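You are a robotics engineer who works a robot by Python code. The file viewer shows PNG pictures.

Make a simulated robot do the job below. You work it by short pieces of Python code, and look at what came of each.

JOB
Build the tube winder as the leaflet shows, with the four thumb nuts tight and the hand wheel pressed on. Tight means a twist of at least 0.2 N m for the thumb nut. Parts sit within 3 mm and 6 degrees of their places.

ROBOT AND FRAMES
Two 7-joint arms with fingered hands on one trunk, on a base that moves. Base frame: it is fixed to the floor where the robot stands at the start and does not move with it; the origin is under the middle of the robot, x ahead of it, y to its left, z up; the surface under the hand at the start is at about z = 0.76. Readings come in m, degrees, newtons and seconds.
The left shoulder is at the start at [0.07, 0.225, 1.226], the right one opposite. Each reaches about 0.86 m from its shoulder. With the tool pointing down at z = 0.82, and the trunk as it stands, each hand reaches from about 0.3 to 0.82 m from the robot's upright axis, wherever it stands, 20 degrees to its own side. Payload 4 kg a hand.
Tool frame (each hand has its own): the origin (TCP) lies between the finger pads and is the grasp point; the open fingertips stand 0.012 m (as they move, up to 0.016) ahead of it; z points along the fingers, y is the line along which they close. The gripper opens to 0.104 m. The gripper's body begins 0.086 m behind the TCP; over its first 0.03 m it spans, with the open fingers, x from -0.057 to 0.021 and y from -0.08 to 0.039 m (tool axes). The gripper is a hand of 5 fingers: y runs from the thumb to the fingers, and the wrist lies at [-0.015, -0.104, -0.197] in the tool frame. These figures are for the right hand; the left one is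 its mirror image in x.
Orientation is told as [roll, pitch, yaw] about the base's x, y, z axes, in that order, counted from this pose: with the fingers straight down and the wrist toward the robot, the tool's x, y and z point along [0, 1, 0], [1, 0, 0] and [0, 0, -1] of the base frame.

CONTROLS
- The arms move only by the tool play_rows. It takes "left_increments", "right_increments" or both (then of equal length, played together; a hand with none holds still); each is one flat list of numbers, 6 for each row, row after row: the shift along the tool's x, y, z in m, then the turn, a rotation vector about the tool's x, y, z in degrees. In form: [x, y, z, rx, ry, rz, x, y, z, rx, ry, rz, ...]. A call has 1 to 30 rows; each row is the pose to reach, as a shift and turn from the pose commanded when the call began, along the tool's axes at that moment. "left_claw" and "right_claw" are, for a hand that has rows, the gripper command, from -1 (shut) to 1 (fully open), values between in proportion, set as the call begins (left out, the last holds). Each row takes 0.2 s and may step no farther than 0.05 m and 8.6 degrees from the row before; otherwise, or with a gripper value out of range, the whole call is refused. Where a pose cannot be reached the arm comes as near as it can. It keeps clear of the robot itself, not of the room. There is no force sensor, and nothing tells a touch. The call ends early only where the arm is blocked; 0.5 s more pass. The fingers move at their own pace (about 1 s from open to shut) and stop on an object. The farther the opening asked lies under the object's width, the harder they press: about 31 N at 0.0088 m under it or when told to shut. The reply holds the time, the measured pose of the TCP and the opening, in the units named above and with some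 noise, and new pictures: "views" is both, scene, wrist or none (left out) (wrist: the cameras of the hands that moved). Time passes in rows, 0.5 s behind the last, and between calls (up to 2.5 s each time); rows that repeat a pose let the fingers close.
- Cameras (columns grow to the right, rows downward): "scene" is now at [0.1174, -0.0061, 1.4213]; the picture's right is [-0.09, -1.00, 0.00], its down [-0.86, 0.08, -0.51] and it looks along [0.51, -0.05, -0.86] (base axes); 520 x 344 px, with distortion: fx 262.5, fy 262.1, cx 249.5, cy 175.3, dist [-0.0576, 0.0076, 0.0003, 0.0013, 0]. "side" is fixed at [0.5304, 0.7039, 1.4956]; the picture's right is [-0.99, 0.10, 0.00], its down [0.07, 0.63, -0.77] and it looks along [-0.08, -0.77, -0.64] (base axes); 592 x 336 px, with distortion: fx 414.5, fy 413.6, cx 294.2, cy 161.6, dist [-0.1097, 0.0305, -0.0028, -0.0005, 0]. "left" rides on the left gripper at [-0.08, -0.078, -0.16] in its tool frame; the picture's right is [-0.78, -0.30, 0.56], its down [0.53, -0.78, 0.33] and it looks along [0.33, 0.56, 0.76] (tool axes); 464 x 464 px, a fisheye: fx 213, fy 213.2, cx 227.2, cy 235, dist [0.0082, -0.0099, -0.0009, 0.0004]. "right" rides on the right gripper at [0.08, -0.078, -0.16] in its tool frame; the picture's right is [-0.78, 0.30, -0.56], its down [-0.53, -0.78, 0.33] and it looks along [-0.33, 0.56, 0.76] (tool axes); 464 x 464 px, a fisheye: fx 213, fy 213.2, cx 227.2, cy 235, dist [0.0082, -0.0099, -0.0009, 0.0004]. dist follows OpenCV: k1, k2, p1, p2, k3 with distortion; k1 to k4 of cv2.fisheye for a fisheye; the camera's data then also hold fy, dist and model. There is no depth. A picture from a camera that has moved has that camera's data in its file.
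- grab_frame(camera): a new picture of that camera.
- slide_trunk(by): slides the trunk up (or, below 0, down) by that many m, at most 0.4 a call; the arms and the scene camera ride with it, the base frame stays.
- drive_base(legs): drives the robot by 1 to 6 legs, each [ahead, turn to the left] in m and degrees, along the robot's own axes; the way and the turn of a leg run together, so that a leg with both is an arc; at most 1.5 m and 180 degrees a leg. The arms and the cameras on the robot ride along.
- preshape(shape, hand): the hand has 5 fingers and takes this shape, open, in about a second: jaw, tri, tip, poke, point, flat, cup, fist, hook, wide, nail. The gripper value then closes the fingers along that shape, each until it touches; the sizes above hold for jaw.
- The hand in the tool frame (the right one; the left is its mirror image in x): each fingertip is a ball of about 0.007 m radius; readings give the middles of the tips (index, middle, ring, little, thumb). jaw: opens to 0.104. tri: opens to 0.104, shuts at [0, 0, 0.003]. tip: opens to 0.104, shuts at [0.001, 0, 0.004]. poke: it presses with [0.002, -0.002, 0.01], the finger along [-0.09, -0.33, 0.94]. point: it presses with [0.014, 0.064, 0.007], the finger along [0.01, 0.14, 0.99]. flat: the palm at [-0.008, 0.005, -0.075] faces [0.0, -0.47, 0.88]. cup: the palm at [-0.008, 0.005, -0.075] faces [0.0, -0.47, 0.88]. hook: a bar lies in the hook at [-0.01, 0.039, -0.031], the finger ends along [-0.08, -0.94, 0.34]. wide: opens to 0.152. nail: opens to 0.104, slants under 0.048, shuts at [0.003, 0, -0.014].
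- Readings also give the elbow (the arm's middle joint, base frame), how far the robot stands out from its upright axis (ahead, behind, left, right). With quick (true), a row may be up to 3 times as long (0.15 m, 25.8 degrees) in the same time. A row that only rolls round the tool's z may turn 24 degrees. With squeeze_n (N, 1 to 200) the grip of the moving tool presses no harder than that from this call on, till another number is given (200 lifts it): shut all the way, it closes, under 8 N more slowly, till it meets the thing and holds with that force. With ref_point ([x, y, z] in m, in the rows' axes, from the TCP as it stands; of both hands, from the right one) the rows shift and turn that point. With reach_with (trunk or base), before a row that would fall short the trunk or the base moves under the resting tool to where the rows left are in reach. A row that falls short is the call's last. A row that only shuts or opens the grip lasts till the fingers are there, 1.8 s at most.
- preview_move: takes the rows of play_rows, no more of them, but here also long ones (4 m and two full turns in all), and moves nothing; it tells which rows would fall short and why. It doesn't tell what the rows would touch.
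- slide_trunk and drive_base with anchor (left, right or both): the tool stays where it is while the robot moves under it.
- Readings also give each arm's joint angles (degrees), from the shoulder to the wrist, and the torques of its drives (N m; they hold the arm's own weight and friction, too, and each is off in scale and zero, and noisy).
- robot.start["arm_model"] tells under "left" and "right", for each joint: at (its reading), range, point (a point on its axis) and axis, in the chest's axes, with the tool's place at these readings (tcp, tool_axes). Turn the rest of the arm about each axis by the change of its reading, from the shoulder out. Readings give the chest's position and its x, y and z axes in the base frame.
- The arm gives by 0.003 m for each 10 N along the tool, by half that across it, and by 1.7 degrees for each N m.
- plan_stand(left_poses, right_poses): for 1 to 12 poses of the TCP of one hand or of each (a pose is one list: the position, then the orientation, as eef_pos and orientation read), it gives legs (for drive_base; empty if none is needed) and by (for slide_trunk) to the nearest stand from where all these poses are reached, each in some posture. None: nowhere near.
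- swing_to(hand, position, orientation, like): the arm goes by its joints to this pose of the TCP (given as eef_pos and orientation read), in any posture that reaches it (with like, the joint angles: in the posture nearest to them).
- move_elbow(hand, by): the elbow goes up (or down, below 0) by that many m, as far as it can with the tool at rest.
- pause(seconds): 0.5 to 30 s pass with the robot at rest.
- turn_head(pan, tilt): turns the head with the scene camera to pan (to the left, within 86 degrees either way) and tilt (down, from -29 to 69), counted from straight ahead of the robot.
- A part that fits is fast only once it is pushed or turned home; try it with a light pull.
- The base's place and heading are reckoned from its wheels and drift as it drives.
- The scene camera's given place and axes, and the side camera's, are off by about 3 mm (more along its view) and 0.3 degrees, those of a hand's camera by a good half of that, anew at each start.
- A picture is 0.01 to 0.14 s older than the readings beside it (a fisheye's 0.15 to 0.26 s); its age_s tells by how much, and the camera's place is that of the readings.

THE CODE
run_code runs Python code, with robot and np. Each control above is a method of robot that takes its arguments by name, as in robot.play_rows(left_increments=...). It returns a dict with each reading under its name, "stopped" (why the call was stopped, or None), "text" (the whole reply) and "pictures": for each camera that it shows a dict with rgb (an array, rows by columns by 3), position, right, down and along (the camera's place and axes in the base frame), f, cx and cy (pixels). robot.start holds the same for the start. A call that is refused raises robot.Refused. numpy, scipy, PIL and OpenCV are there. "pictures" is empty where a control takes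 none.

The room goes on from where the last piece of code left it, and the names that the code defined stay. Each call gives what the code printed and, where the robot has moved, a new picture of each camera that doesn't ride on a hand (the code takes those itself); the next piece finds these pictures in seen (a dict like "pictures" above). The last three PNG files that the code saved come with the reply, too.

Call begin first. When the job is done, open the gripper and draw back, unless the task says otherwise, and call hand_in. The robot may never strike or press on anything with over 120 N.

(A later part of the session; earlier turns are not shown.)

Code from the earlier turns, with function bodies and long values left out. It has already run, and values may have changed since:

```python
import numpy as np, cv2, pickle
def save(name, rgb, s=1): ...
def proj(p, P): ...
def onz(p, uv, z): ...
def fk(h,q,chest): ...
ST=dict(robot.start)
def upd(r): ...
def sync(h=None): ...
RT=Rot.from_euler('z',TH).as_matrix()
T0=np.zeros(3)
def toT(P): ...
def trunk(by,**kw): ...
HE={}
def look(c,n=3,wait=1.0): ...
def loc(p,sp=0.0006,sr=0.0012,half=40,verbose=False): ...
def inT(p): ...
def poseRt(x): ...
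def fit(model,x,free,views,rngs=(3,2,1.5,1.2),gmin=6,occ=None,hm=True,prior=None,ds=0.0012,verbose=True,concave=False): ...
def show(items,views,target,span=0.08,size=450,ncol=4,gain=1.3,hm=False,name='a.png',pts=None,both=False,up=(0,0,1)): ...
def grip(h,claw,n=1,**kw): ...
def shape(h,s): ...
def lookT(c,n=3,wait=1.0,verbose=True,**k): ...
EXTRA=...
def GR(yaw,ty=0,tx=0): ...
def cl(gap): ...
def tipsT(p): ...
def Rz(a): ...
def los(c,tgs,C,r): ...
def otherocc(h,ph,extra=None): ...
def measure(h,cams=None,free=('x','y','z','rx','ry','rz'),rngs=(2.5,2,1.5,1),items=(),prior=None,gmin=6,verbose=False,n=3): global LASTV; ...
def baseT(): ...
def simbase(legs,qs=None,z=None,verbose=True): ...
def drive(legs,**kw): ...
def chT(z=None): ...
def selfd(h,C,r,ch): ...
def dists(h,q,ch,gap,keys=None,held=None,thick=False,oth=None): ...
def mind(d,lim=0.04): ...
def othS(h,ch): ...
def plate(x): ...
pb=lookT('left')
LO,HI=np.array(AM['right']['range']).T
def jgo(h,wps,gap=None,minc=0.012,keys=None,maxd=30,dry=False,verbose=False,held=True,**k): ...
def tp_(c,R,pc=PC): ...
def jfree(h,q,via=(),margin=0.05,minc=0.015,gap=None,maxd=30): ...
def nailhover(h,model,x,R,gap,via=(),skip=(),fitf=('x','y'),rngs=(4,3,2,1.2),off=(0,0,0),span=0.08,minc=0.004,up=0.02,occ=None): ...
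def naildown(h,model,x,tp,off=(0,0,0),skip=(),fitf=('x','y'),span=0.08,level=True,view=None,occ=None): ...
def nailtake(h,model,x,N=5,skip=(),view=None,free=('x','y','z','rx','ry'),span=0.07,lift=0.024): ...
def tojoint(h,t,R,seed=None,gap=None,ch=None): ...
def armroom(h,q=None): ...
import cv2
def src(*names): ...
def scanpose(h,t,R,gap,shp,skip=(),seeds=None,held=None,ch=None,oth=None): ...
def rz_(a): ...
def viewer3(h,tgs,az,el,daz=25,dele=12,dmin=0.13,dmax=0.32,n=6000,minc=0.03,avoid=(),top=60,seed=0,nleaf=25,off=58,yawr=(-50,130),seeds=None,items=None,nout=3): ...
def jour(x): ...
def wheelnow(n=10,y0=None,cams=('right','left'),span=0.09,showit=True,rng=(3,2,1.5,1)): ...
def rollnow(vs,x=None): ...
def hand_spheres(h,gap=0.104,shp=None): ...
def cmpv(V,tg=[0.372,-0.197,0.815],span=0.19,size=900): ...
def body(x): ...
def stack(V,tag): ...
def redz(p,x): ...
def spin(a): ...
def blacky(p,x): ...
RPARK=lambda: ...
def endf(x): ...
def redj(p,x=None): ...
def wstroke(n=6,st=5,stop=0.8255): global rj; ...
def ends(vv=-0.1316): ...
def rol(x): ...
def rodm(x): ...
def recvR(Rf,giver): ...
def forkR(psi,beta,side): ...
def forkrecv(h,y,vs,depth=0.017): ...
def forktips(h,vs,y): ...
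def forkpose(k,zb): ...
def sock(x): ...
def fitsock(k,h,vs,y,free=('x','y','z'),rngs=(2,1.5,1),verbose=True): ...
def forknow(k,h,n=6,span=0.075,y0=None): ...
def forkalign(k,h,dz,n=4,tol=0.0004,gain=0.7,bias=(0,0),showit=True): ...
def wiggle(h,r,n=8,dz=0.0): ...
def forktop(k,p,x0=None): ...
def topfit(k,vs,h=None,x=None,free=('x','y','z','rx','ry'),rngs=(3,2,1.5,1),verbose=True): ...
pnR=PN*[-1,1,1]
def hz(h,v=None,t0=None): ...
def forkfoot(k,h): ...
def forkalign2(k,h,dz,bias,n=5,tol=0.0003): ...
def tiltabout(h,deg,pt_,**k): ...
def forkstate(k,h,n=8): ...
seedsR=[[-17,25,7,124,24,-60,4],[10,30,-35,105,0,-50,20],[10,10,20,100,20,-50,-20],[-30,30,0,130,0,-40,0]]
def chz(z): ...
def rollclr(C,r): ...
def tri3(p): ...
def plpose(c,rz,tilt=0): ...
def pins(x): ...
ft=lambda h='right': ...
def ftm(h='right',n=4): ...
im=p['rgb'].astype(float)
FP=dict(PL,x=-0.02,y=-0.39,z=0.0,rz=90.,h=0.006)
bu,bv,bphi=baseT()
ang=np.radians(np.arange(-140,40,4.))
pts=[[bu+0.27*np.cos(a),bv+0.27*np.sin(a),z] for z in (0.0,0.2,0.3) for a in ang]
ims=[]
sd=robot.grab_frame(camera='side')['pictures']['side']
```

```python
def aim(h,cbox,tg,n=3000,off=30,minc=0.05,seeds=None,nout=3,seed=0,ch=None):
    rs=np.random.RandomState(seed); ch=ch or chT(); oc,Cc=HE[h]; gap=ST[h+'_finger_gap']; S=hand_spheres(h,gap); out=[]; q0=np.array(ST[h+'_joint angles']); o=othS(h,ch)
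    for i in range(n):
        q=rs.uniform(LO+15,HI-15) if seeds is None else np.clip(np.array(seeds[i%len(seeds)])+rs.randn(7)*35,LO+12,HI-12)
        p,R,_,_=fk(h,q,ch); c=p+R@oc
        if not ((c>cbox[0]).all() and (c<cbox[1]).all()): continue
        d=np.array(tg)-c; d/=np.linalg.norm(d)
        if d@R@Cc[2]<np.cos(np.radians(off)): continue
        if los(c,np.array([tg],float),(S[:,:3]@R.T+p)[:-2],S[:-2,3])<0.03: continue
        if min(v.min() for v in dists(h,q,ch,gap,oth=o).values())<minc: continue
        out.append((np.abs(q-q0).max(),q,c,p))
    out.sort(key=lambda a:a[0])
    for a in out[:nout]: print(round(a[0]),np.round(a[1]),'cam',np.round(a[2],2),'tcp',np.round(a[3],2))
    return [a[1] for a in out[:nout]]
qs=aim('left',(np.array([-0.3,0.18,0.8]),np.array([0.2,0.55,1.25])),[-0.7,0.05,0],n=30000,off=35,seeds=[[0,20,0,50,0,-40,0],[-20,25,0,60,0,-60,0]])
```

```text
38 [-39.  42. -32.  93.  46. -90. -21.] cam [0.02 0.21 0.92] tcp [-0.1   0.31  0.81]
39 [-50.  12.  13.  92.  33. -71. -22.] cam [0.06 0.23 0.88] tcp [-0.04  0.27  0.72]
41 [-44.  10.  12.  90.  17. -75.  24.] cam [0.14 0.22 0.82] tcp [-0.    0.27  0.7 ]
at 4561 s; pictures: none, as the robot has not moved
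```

```python
qLp=np.array(ST['left_joint angles']); jfree('left',qs[0],minc=0.03)
pb=lookT('left',verbose=False)
ang=np.radians(np.arange(0,360,8.)); pts=np.array([[-0.481+0.27*np.cos(a),0.001+0.27*np.sin(a),0] for a in ang])
im=cv2.resize(np.clip(pb['rgb']*1.5,0,255).astype(np.uint8),None,fx=2.5,fy=2.5,interpolation=cv2.INTER_CUBIC)
for w in proj(pb,pts)*2.5+0.75: cv2.circle(im,(int(w[0]),int(w[1])),2,(255,0,0),-1)
save('a.png',im)
```

```text
path clearance mm {'table': (34, 3), 'rolls': (27, 2)}
Traceback (most recent call last):
  File "code485", line 1, in <module>
    qLp=np.array(ST['left_joint angles']); jfree('left',qs[0],minc=0.03)
                                           ~~~~~^^^^^^^^^^^^^^^^^^^^^^^^
  File "code173", line 41, in jfree
    if c<min(minc,c0-0.002): raise RuntimeError('no free path')
                             ^^^^^^^^^^^^^^^^^^^^^^^^^^^^^^^^^^
RuntimeError: no free path
at 4561 s; pictures: none, as the robot has not moved
```

```python
jfree('left',qs[0],minc=0.02,margin=0.06)
pb=lookT('left',verbose=False)
ang=np.radians(np.arange(0,360,8.)); pts=np.array([[-0.481+0.27*np.cos(a),0.001+0.27*np.sin(a),0] for a in ang])
im=cv2.resize(np.clip(pb['rgb']*1.5,0,255).astype(np.uint8),None,fx=2.5,fy=2.5,interpolation=cv2.INTER_CUBIC)
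for w in proj(pb,pts)*2.5+0.75: cv2.circle(im,(int(w[0]),int(w[1])),2,(255,0,0),-1)
save('a.png',im)
```

```text
path clearance mm {'rolls': (39, 2)}
left at [-0.104  0.306  0.808] [ -86.1   51.7 -117.6] q [-39.4, 41.7, -31.4, 93.2, 45.2, -90.6, -20.9] chest 1.3486 {}
at 4566 s; pictures: scene, side, a.png
```

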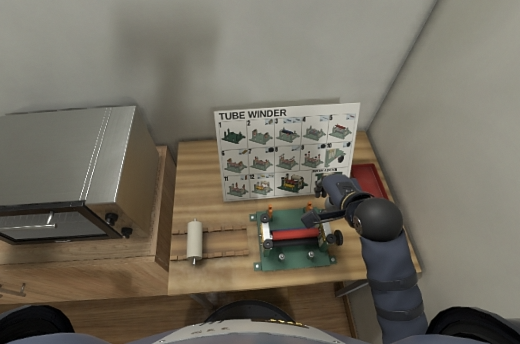

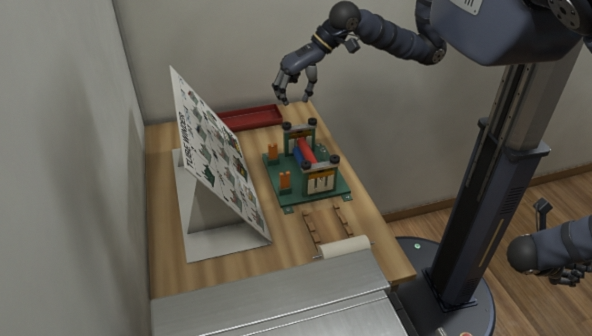

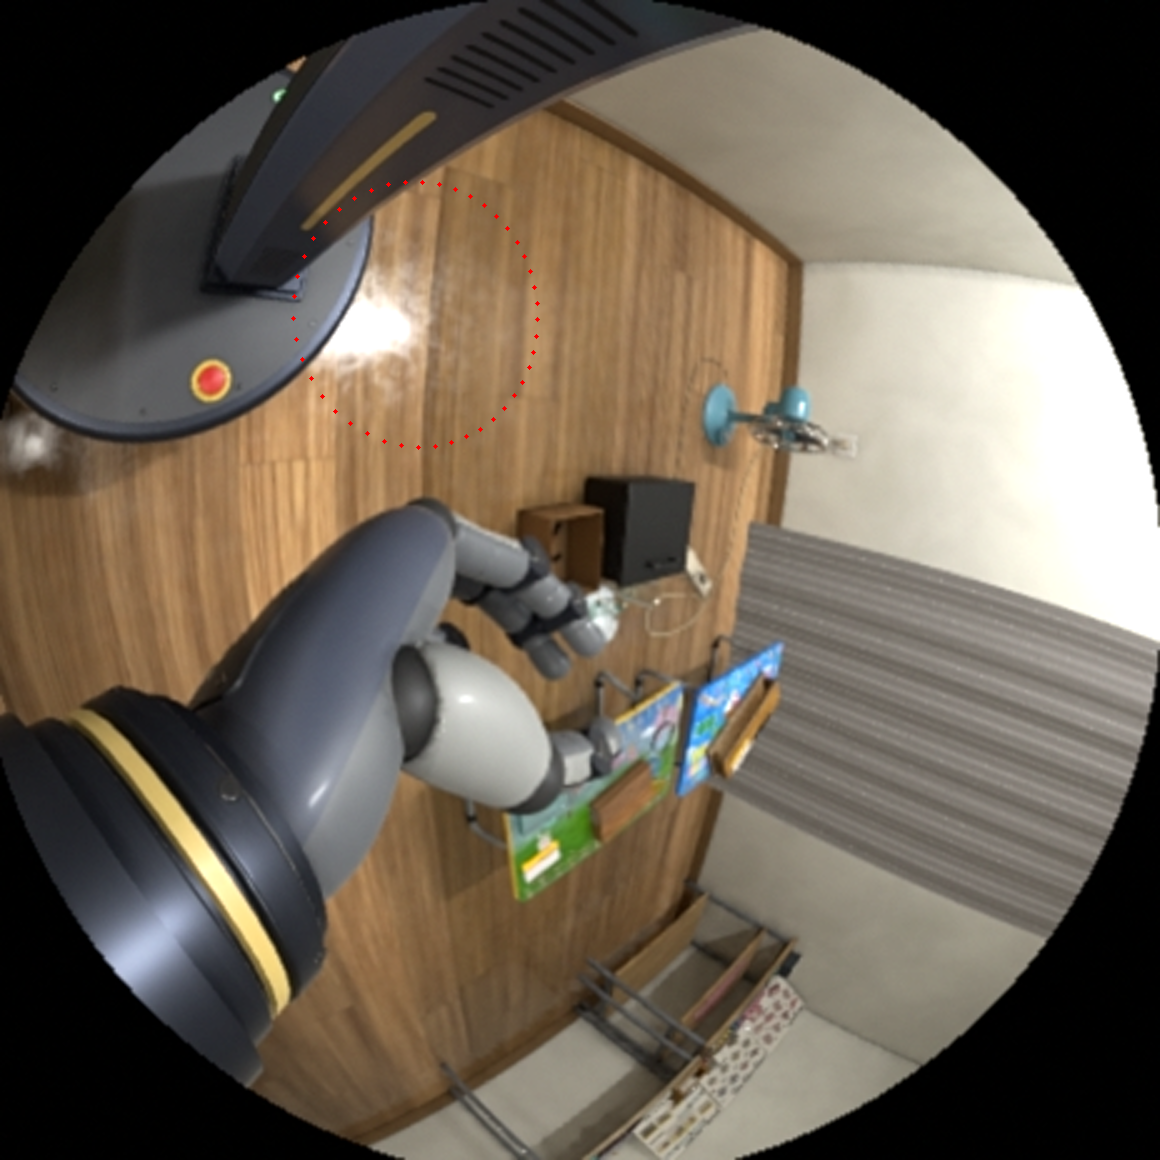

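```python
print(np.round(onz(pb,np.array([[518,512],[588,480],[470,800],[600,680]])/2.5,0.0),2))
jfree('left',qLp,minc=0.02,margin=0.06)
EXTRA['floor']=[([-3,-3,-0.1],[3,3,0.0])]
EXTRA['skirt']=[([-3,-0.6,0],[0.8,-0.55,0.09])]
EXTRA['legs']=[([0.275,-0.57,0],[0.315,-0.53,0.72]),([0.275,0.135,0],[0.315,0.175,0.72]),([0.275,-0.57,0.66],[0.8,0.175,0.72])]
EXTRA['boxes']=[([-1.2,0.36,0],[-0.70,0.75,0.35])]
_selfd0=selfd
def selfd(h,C,r,ch):
    Q=C-ch[0]; rr=np.hypot(Q[:,0],Q[:,1])-0.272; zz=C[:,2]-0.25
    b=np.hypot(np.maximum(rr,0),np.maximum(zz,0))+np.minimum(np.maximum(rr,zz),0)-r
    return np.minimum(_selfd0(h,C,r,ch),b)
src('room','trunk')
cF=np.array([FP['x'],FP['y'],0.0075])
for back in (0.42,0.48):
  for phi in (-4.75,-20):
    for z in (0.52,0.58,0.64):
        ch=(np.array([bu-back*0.9966,bv+back*0.083,z]),Rz(phi)); R=GR(FP['rz']-90,0,0)
        b=scanpose('right',cF-R@pnR,R,0.05,'nail',skip=('floor',),seeds=seedsR+[[10,20,0,80,10,-30,0]],ch=ch)
        if b: print(back,phi,z,round(b[0],3),np.round(b[1]),b[2],b[3],'elbow',np.round(fk('right',b[1],ch)[2][3],2))
```

```text
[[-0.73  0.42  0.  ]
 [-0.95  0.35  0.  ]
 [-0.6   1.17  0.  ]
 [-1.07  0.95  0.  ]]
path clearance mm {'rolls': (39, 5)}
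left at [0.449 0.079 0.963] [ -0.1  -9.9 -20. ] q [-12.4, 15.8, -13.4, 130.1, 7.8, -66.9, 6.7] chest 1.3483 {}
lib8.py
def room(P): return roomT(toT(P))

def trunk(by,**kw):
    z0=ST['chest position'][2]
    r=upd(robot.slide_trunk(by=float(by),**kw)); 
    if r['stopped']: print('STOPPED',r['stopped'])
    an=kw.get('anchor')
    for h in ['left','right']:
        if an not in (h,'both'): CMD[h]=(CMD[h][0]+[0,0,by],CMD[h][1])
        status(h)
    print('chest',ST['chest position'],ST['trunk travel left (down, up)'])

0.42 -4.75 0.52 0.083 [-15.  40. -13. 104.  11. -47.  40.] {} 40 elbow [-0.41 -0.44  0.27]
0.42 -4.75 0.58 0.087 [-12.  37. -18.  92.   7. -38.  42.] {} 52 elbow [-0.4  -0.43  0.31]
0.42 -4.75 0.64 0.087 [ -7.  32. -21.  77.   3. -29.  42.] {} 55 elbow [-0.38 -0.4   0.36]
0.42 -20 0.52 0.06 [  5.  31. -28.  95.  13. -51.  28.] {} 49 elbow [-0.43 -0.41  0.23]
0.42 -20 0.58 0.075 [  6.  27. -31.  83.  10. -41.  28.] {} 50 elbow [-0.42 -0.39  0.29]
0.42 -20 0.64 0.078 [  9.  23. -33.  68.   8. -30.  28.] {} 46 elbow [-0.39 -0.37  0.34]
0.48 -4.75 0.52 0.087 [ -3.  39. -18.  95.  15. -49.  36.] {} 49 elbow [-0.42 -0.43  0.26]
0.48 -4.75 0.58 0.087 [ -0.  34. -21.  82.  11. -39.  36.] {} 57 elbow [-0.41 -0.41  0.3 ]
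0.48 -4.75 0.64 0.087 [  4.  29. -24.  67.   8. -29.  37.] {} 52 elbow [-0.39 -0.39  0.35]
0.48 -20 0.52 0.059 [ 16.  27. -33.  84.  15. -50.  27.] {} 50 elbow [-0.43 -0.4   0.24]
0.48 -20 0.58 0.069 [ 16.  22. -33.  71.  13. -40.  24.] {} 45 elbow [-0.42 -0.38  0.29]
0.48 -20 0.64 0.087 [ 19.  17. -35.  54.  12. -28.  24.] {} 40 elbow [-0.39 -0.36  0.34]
at 4569 s; pictures: scene, side
```

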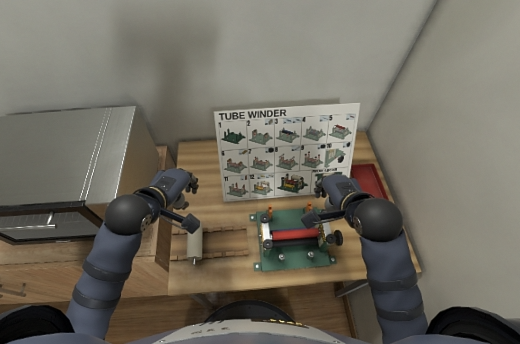

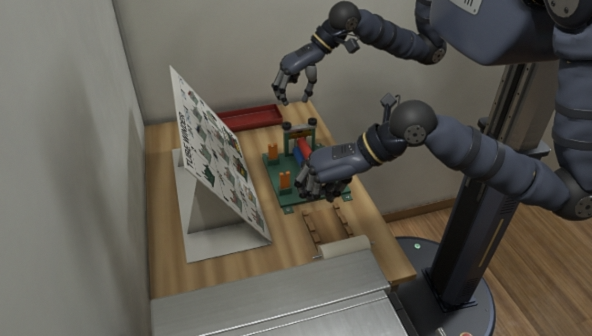

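```python
RT_a,T0_a=RT.copy(),T0.copy(); base_a=baseT(); print(base_a)
simbase([[-0.48,0]])
drive([[-0.48,0]])
r=upd(robot.turn_head(pan=-25,tilt=69)); ps=r['pictures']['scene']
save('a.png',cv2.resize(ps['rgb'],None,fx=2.5,fy=2.5,interpolation=cv2.INTER_CUBIC))
for h in ('left','right'): print(h,mind(dists(h,np.array(ST[h+'_joint angles']),chT(0.6),0.05),0.1))
```

```text
(np.float64(0.017089150984775665), np.float64(-0.040184126789321754), np.float64(-4.751607090932889))
end [-0.461 -0.    -4.752] {'legs': 0.07}
stopped: None base [-0.4777  0.0045 -4.9516] []
left {'self': -2}
right {'self': -23}
at 4575 s; pictures: scene, side, a.png
```

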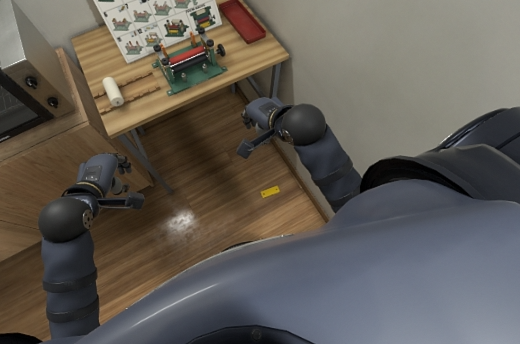

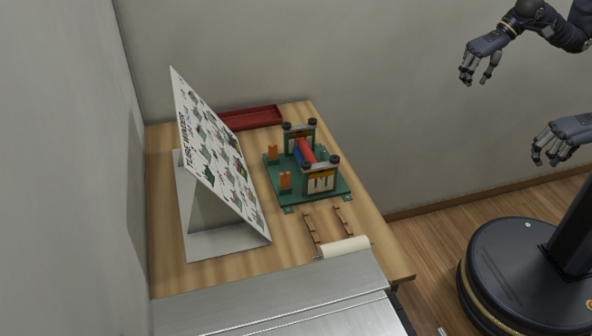

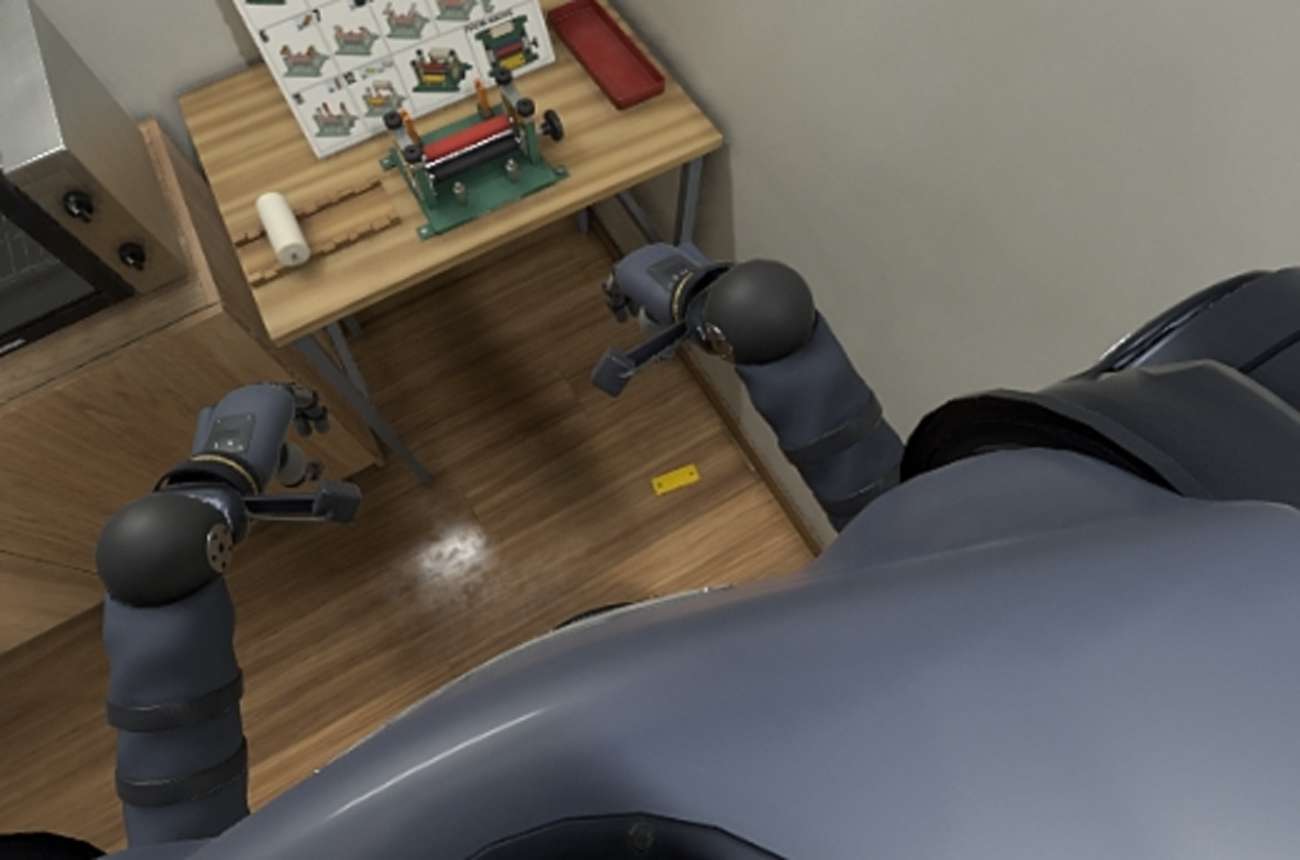

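```python
zc=ST['chest position'][2]; ch6=chT(0.6)
shape('right','nail'); grip('right',cl(0.052),1,quiet=True,squeeze_n=6)
cand={}
for h,c,R,sd in (('left',[0.03,0.08,0.33],GR(-25,0,-10),[15,30,-20,105,10,-70,20]),('right',[-0.01,-0.37,0.24],GR(-15,0,0),[5,35,-15,110,10,-70,30])):
    b=scanpose(h,np.array(c),R,0.05,ST[h+'_shape'],seeds=[sd],ch=ch6); print(h,round(b[0],3),np.round(b[1]),b[2],np.round(fk(h,b[1],ch6)[2][3],2),mind(dists(h,b[1],ch6,0.05),0.1)); cand[h]=b[1]
    for z in np.arange(zc,0.59,-0.1): 
        d=mind(dists(h,b[1],chT(z),0.05),0.05)
        if d: print('  ',round(z,2),d)
```

```text
left 0.1 [ 20.  24. -25. 127.  21. -86.  20.] {} [-0.25  0.34  0.32] {'self': 91}
right 0.09 [  5.  39.  -8. 116.  23. -79.  31.] {} [-0.4  -0.43  0.34] {'rwall': 80}
at 4577 s; pictures: scene, side
```

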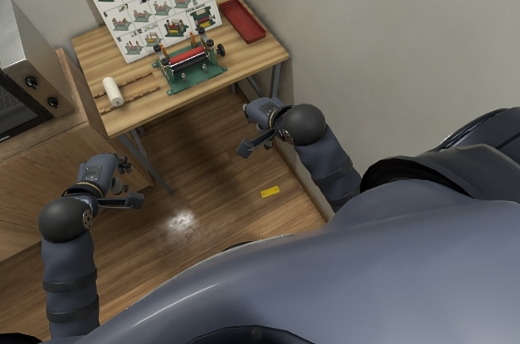

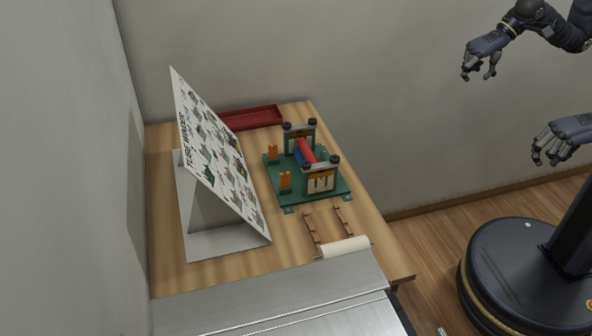

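```python
for h in ('left','right'): jfree(h,cand[h])
trunk(-0.38); trunk(0.60-ST['chest position'][2]); sync()
r=upd(robot.turn_head(pan=-30,tilt=50))
p=lookT('right'); FP=fit(plate,FP,['x','y','rz'],[p],rngs=(12,8,5,3,2),prior={'x':0.03,'y':0.03,'rz':20})
show([(plate,FP)],[p],poseRt(FP)[1],0.25,700,2,gain=1.6,both=True)
```

```text
path clearance mm {}
  dt 1.9 chest 1.3497 elbow mm 66 err [-0.  -0.3  0.1] {}
  dt 0.8 chest 1.3497 elbow mm 53 err [0.7 0.4 0.6] {}
left at [0.03 0.08 1.08] [  0. -10. -25.] q [25.4, 32.1, -32.6, 126.9, 24.5, -82.3, 28.8] chest 1.3497 {}
path clearance mm {}
right at [-0.01 -0.37  0.99] [  0.   0. -15.] q [5.4, 38.4, -7.4, 115.4, 22.7, -78.5, 30.7] chest 1.3501 {}
left pos [0.0182 0.0846 0.6999] ori [ -0.1  -9.8 -15.5] err mm [-0.2  0.6  0.4] deg [-0.   0.2 -0.1] gap 0.0234 q [25.3, 32.4, -32.8, 126.9, 24.5, -81.8, 29.1] elb [-0.2936, 0.331, 0.724] t 4586.7
right pos [ 0.0543 -0.3665  0.6098] ori [-0.2  0.1 -5.2] err mm [0.6 0.  0.2] deg [-0.2  0.1  0.3] gap 0.0523 q [5.3, 38.2, -7.4, 115.4, 22.4, -78.3, 30.6] elb [-0.323, -0.4931, 0.7137] t 4586.7
chest [-0.468, -0.0754, 0.9733] [-0.465, 0.475]
left pos [0.0198 0.0836 0.3267] ori [ -0.1  -9.9 -15.5] err mm [ 1.4 -0.4  0.5] deg [-0.1  0.1 -0.1] gap 0.0234 q [25.5, 32.2, -32.6, 126.9, 24.6, -82.2, 28.9] elb [-0.2953, 0.331, 0.3472] t 4591.9
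right pos [ 0.0536 -0.3665  0.237 ] ori [-0.1  0.  -5.2] err mm [-0.1  0.   0.7] deg [-0.1  0.   0.3] gap 0.0523 q [5.5, 38.3, -7.3, 115.6, 22.6, -78.6, 30.6] elb [-0.3181, -0.4902, 0.3401] t 4591.9
chest [-0.4693, -0.0757, 0.597] [-0.092, 0.848]
loc right 0 med 0 d [0. 0. 0.] [0. 0. 0.] tool-cmd(T) mm [ 1.6   1.1  -1.08] [ 0.01 -0.08 -0.08]
fit n 463 med 0.18 x=-13.29(0.10) y=-383.49(0.15) rz=81.41(0.16)
at 4594 s; pictures: scene, side, a.png
```

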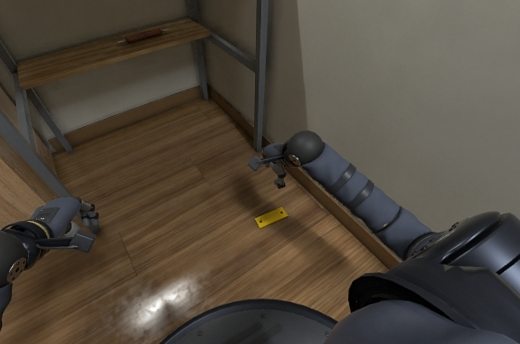

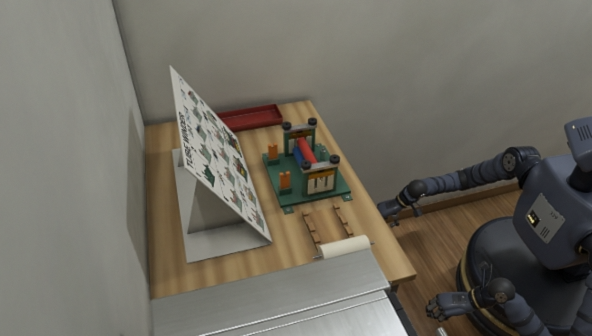

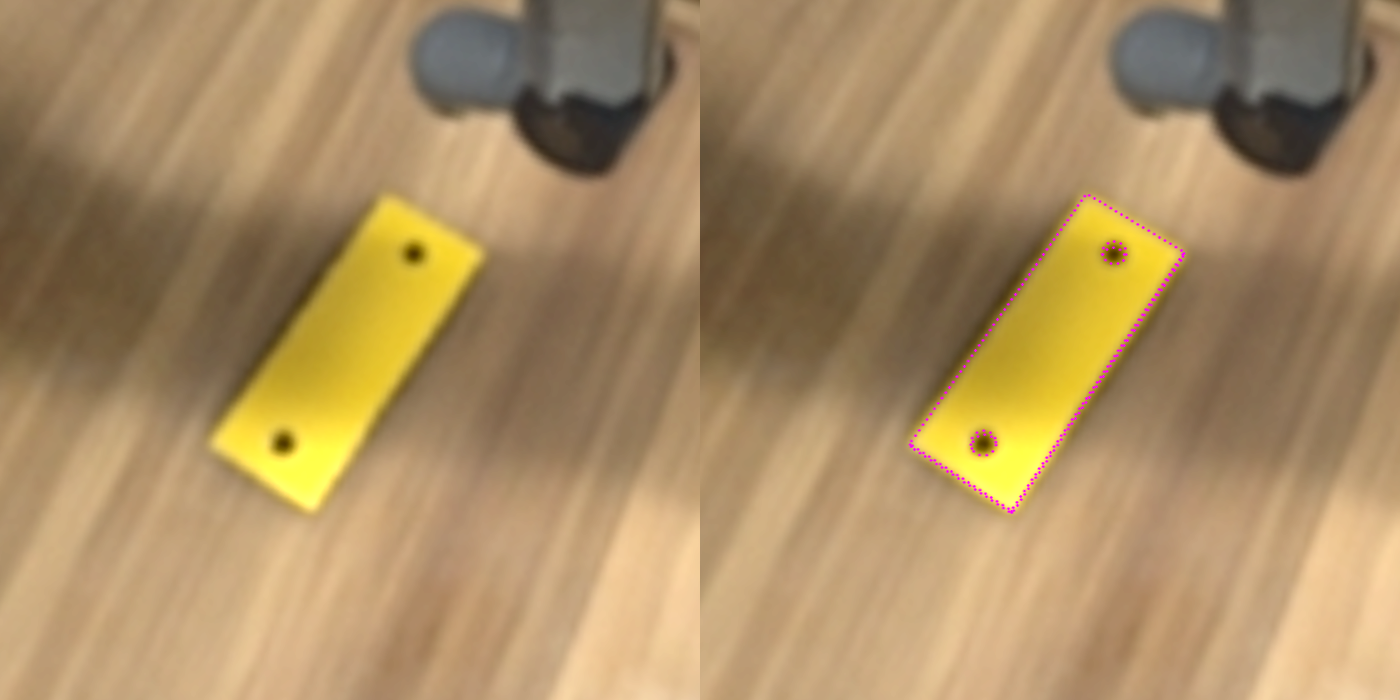

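```python
r=upd(robot.turn_head(pan=-5,tilt=25)); im=r['pictures']['scene']['rgb']; save('b.png',cv2.resize(np.clip(im[80:260,120:420]*1.8,0,255).astype(np.uint8),None,fx=3.5,fy=3.5,interpolation=cv2.INTER_CUBIC))
r=upd(robot.turn_head(pan=-30,tilt=50))
Rg=GR(FP['rz']-90,0,0)
FP,tp,c=nailhover('right',plate,FP,Rg,0.051,fitf=('x','y','rz'),span=0.15,up=0.022)
print(c,armroom('right'))
qs=viewer3('left',[poseRt(FP)[1]+[0,0.06,0.015]],85,15,daz=25,dele=12,dmin=0.15,dmax=0.4,nleaf=0,off=50,avoid=[tp_(c,Rg,pnR),tp_(c+[0,0,0.05],Rg,pnR)],seeds=[[25,10,-40,70,0,-40,20],ST['left_joint angles']],top=150)
```

```text
path clearance mm {'floor': (4, 8)}
  end q [  2.  30. -16.  79.  20. -39.  18.] elbow [-0.414 -0.391  0.31 ] ik 0.0
Traceback (most recent call last):
  File "code491", line 4, in <module>
    FP,tp,c=nailhover('right',plate,FP,Rg,0.051,fitf=('x','y','rz'),span=0.15,up=0.022)
            ~~~~~~~~~^^^^^^^^^^^^^^^^^^^^^^^^^^^^^^^^^^^^^^^^^^^^^^^^^^^^^^^^^^^^^^^^^^
  File "code237", line 5, in nailhover
    jgo(h,list(via)+[tp_(c+[0,0,0.06],R,pn),tp_(c+[0,0,up],R,pn)],gap=gap,step=0.03,astep=8,minc=minc)
    ~~~^^^^^^^^^^^^^^^^^^^^^^^^^^^^^^^^^^^^^^^^^^^^^^^^^^^^^^^^^^^^^^^^^^^^^^^^^^^^^^^^^^^^^^^^^^^^^^^
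  File "code161", line 31, in jgo
    if c<minc or em>0.001: raise RuntimeError('unsafe')
                           ^^^^^^^^^^^^^^^^^^^^^^^^^^^^
RuntimeError: unsafe
at 4597 s; pictures: scene, side, b.png
```

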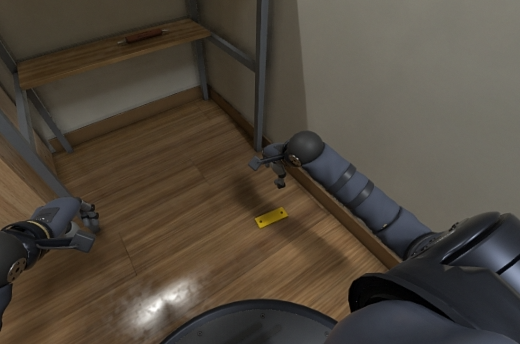

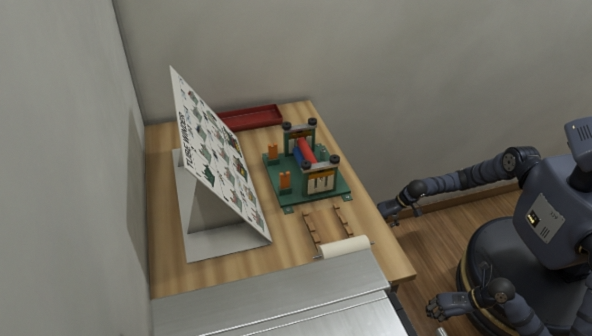

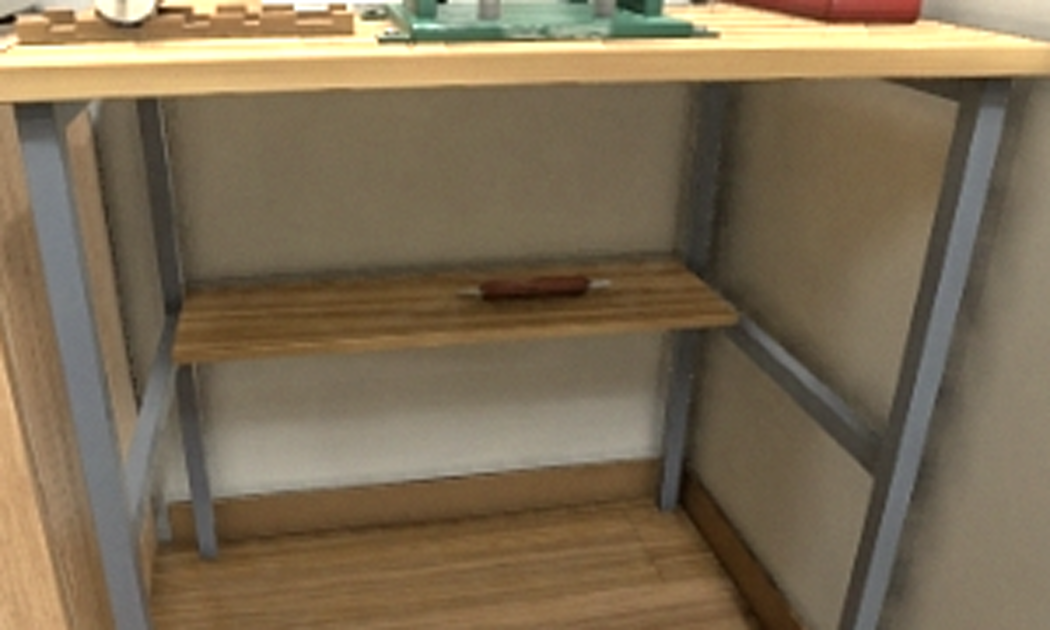

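```python
for g in (0.056,0.052,0.048,0.044,0.040,0.047):
    grip('right',cl(g),2,quiet=True); print(g,ST['right_finger_gap'],ftm(n=2))
for g in (0.047,0.048,0.049,0.051): print(g,np.round(hand_spheres('right',g,'nail')[[11,58]]*1000))
```

```text
0.056 0.0556 [[0.4, 34.6, -8.4], [-8.9, -4.1, -47.2], [-0.2, -36.0, -9.0]]
0.052 0.0527 [[-0.3, 32.5, -10.6], [-8.9, -4.1, -47.2], [0.0, -34.1, -12.4]]
0.048 0.0478 [[1.7, 31.3, -14.3], [-8.9, -4.1, -47.2], [-0.4, -31.0, -15.3]]
0.044 0.0441 [[0.4, 29.0, -13.7], [-8.9, -4.1, -47.2], [1.5, -29.9, -13.9]]
0.04 0.0411 [[1.7, 26.8, -13.7], [-8.9, -4.1, -47.2], [0.9, -27.8, -14.8]]
0.047 0.0465 [[1.2, 29.5, -14.0], [-8.9, -4.1, -47.2], [0.9, -31.6, -15.2]]
0.047 [[  2.  30. -14.   7.]
 [  0. -30. -14.   7.]]
0.048 [[  2.  31. -14.   7.]
 [  0. -31. -14.   7.]]
0.049 [[  2.  32. -14.   7.]
 [  0. -32. -14.   7.]]
0.051 [[  2.  33.   4.   7.]
 [  0. -33.   3.   7.]]
at 4608 s; pictures: scene, side
```

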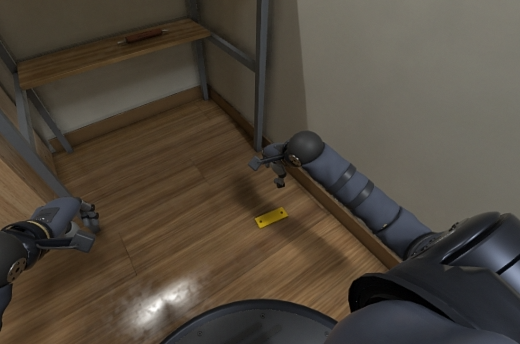

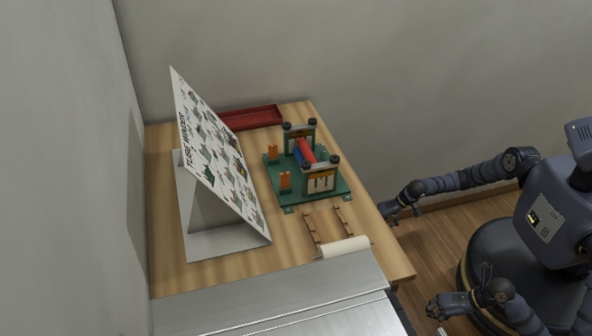

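```python
FP,tp,c=nailhover('right',plate,FP,Rg,0.0482,fitf=('x','y','rz'),span=0.15,up=0.022)
print(c,armroom('right'),ST['right_finger_gap'])
qs=viewer3('left',[poseRt(FP)[1]+[0,0.06,0.015]],85,15,daz=25,dele=12,dmin=0.15,dmax=0.4,nleaf=0,off=50,avoid=[tp_(c,Rg,pnR),tp_(c+[0,0,0.05],Rg,pnR)],seeds=[[25,10,-40,70,0,-40,20],ST['left_joint angles']],top=150)
```

```text
path clearance mm {'floor': (22, 8)}
  end q [  2.  30. -16.  79.  20. -39.  18.] elbow [-0.414 -0.391  0.31 ] ik 0.0
right at [-0.014 -0.386  0.015] [-0.  -0.  -8.6] q [1.6, 30.1, -15.3, 79.6, 19.6, -39.0, 18.0] chest 0.597 {'floor': 22}
loc right 0 med 0 d [0. 0. 0.] [0. 0. 0.] tool-cmd(T) mm [-0.28  0.26 -1.  ] [ 0.05  0.04 -0.14]
[[  17.7 -389.1   27.6]
 [ -45.7 -380.1   27.5]]
fit n 219 med 0.22 x=-14.89(0.16) y=-384.78(0.11) rz=81.53(0.26)
[-0.0149 -0.3848  0.0075] 0.125001591862063 0.0482
172 candidates
viewer d 0.228 az 100 el 25 at [ 0.126 -0.195  0.073] [ 49.  -4. -88.] [ 43.  -9. -82.  36. -35. -11.  28.] {'self': 28}
viewer d 0.23 az 104 el 26 at [ 0.081 -0.252  0.093] [  43.  -26. -102.] [ 45. -10. -91.  27.  23.  23.  -9.] {'self': 26}
viewer d 0.236 az 110 el 24 at [ 0.071 -0.22   0.054] [  48.    7. -100.] [  50.  -11. -106.   41.   -4.  -15.   12.] {'floor': 35, 'self': 35}
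at 4611 s; pictures: scene, side, a.png
```

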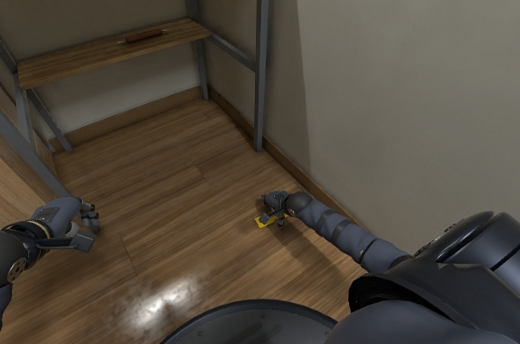

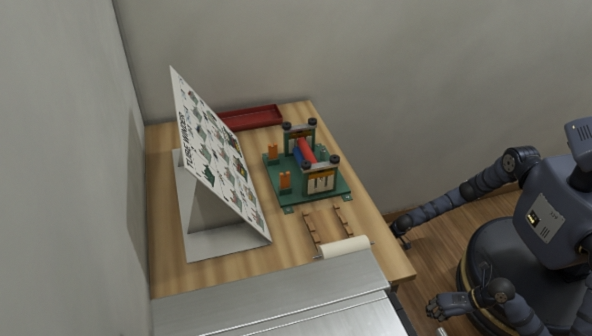

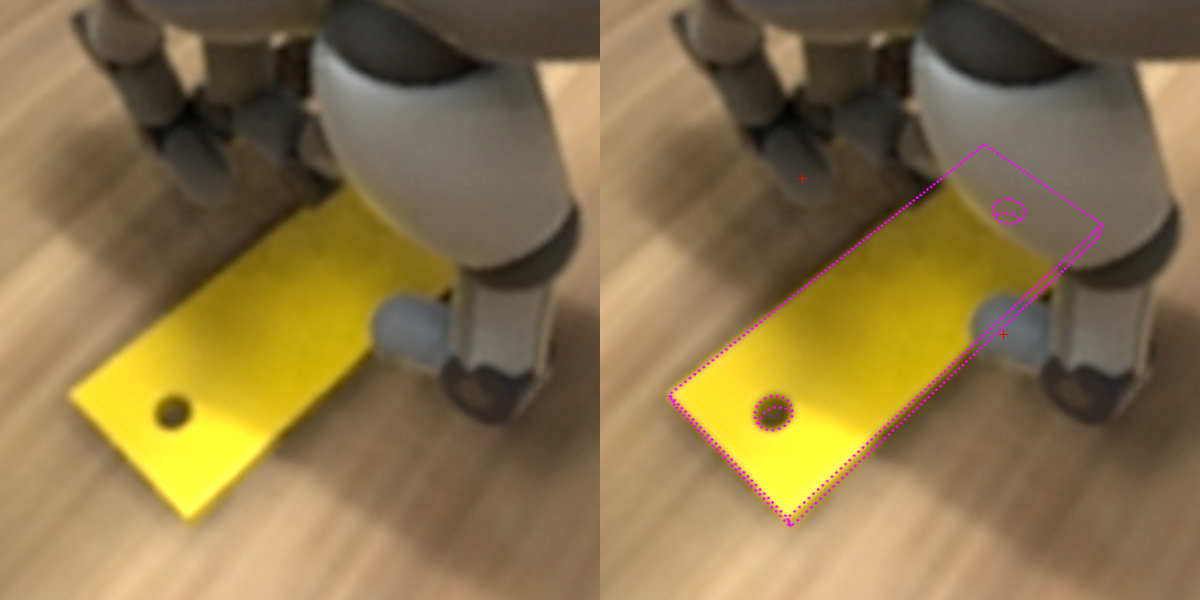

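```python
qLlow=np.array(ST['left_joint angles'])
jfree('left',qs[0])
vv=[lookT('right'),lookT('left')]
FP=fit(plate,FP,['x','y','z','rz'],vv,rngs=(3,2,1.5,1.2),occ=otherocc('right',vv[0])); tp=tipsT(vv[0])[[0,4]]
FP=naildown('right',plate,FP,tp,fitf=('x','y','rz'),span=0.14,view='left',skip=('floor',))
```

```text
path clearance mm {'self': (28, 18)}
left at [ 0.126 -0.195  0.073] [ 49.5  -3.8 -88.5] q [43.2, -8.4, -83.5, 36.9, -33.0, -12.0, 28.7] chest 0.5966 {'self': 30}
loc right 0 med 0 d [0. 0. 0.] [0. 0. 0.] tool-cmd(T) mm [-0.19  0.15 -1.  ] [ 0.05  0.04 -0.14]
loc left 0 med 0 d [0. 0. 0.] [0. 0. 0.] tool-cmd(T) mm [ 0.36 -0.04 -1.1 ] [0.27 0.15 0.14]
fit n 615 med 0.21 x=-14.74(0.12) y=-384.73(0.12) z=0.38(0.14) rz=81.55(0.16)
loc right 0 med 0 d [0. 0. 0.] [0. 0. 0.] tool-cmd(T) mm [ 0.69  1.67 -0.28] [ 0.16 -0.04 -0.26]
fit n 224 med 0.28 x=-13.76(0.18) y=-384.06(0.10) rz=81.21(0.28)
miss [ 0.1 -0.8 -0.7] [[  17.8 -387.8   13.6]
 [ -45.6 -378.7   13.6]]
  2.0 mm F [ 0.3  0.2 -0.5] lag [-0.7  0.1  0.2] gap 0.0482
  3.0 mm F [ 0.1  0.1 -0.1] lag [ 0.1  1.6 -1.2] gap 0.0482
  4.0 mm F [ 0.2  0.1 -0.3] lag [0.7 1.  0.2] gap 0.0482
  5.0 mm F [ 0.2 -0.  -0.4] lag [-0.5  1.3 -0.3] gap 0.0482
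  6.0 mm F [-0.2 -0.   0.1] lag [-0.5  1.2  0.4] gap 0.0482
  7.0 mm F [ 0.4  0.3 -1.3] lag [-0.5  1.2  2. ] gap 0.0481
  8.0 mm F [ 2.6  0.6 -5.8] lag [-0.2  0.9  2.9] gap 0.0481
loc right 0 med 0 d [0. 0. 0.] [0. 0. 0.] tool-cmd(T) mm [-0.18  1.09  1.75] [ 0.1   0.02 -0.14]
[[  17.  -388.3    7.6]
 [ -46.4 -379.3    7.6]] part [ -13.8 -384.1    7.9]
loc left 0 med 0 d [0. 0. 0.] [0. 0. 0.] tool-cmd(T) mm [ 0.4   0.04 -0.78] [0.25 0.12 0.14]
at 4631 s; pictures: scene, side, a.png
```

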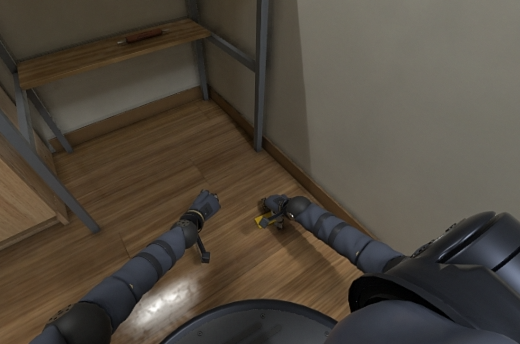

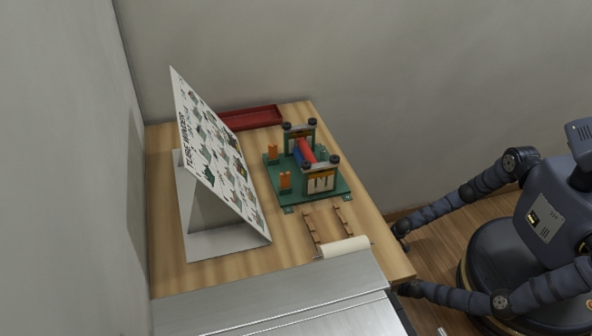

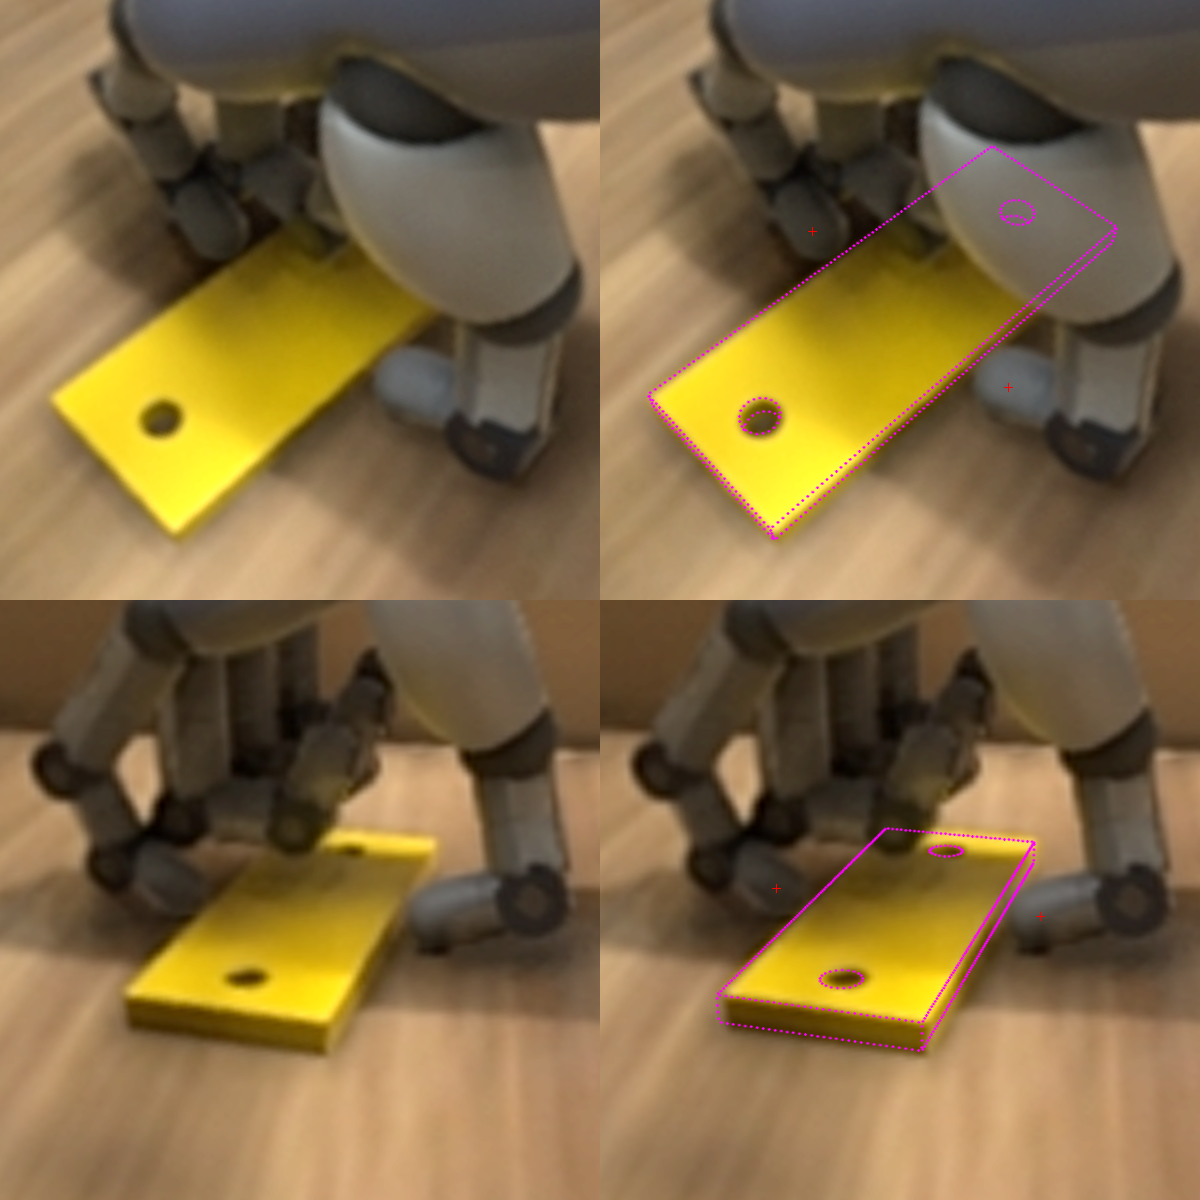

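```python
y,vv=nailtake('right',plate,FP,N=6,skip=('floor',),view='left',span=0.09,lift=0.016)
y,vv,ch=measure('right',rngs=(5,4,3,2,1.2),prior={'x':0.004,'y':0.004,'z':0.004,'rx':8,'ry':8,'rz':8},verbose=True)
R,t=poseRt(y); print(np.round((tipsT(vv[0])[[0,4]]-t)@R*1000,1).tolist(),np.round(R[:,2],3),ft())
show([(plate,y)],vv,t,0.10,700,2,gain=1.7,both=True,pts=list(tipsT(vv[0])[[0,4]]))
```

```text
right pos [ 0.0522 -0.3816 -0.0062] ori [ 0.2 -0.1  0.9] err mm [0.4 1.2 1.6] deg [ 0.2 -0.1 -0.1] gap 0.0402 q [2.5, 28.6, -16.1, 74.8, 19.3, -35.3, 17.0] elb [-0.3382, -0.4447, 0.3051] t 4632.4
loc right 0 med 0 d [0. 0. 0.] [0. 0. 0.] tool-cmd(T) mm [ 0.05  1.   -1.  ] [ 0.2   0.02 -0.22]
loc left 0 med 0 d [0. 0. 0.] [0. 0. 0.] tool-cmd(T) mm [ 0.36 -0.06 -1.09] [0.27 0.14 0.13]
gap 0.0377
loc right 0 med 0 d [0. 0. 0.] [0. 0. 0.] tool-cmd(T) mm [ 0.06  0.98 -0.99] [ 0.19  0.01 -0.23]
loc left 0 med 0 d [0. 0. 0.] [0. 0. 0.] tool-cmd(T) mm [ 0.36 -0.04 -1.1 ] [0.27 0.15 0.14]
fit n 549 med 0.31 x=-13.58(0.17) y=-382.93(0.13) z=14.50(0.15) rx=1.08(0.16) ry=-1.14(0.33) rz=0.58(0.23)
[[0.6, -25.5, 6.1], [-0.3, 26.9, 7.4]] [-0.019 -0.02   1.   ] [[2.7, 25.9, -13.8], [-9.0, -2.5, -58.2], [1.3, -26.5, -14.2]]
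at 4637 s; pictures: scene, side, a.png
```

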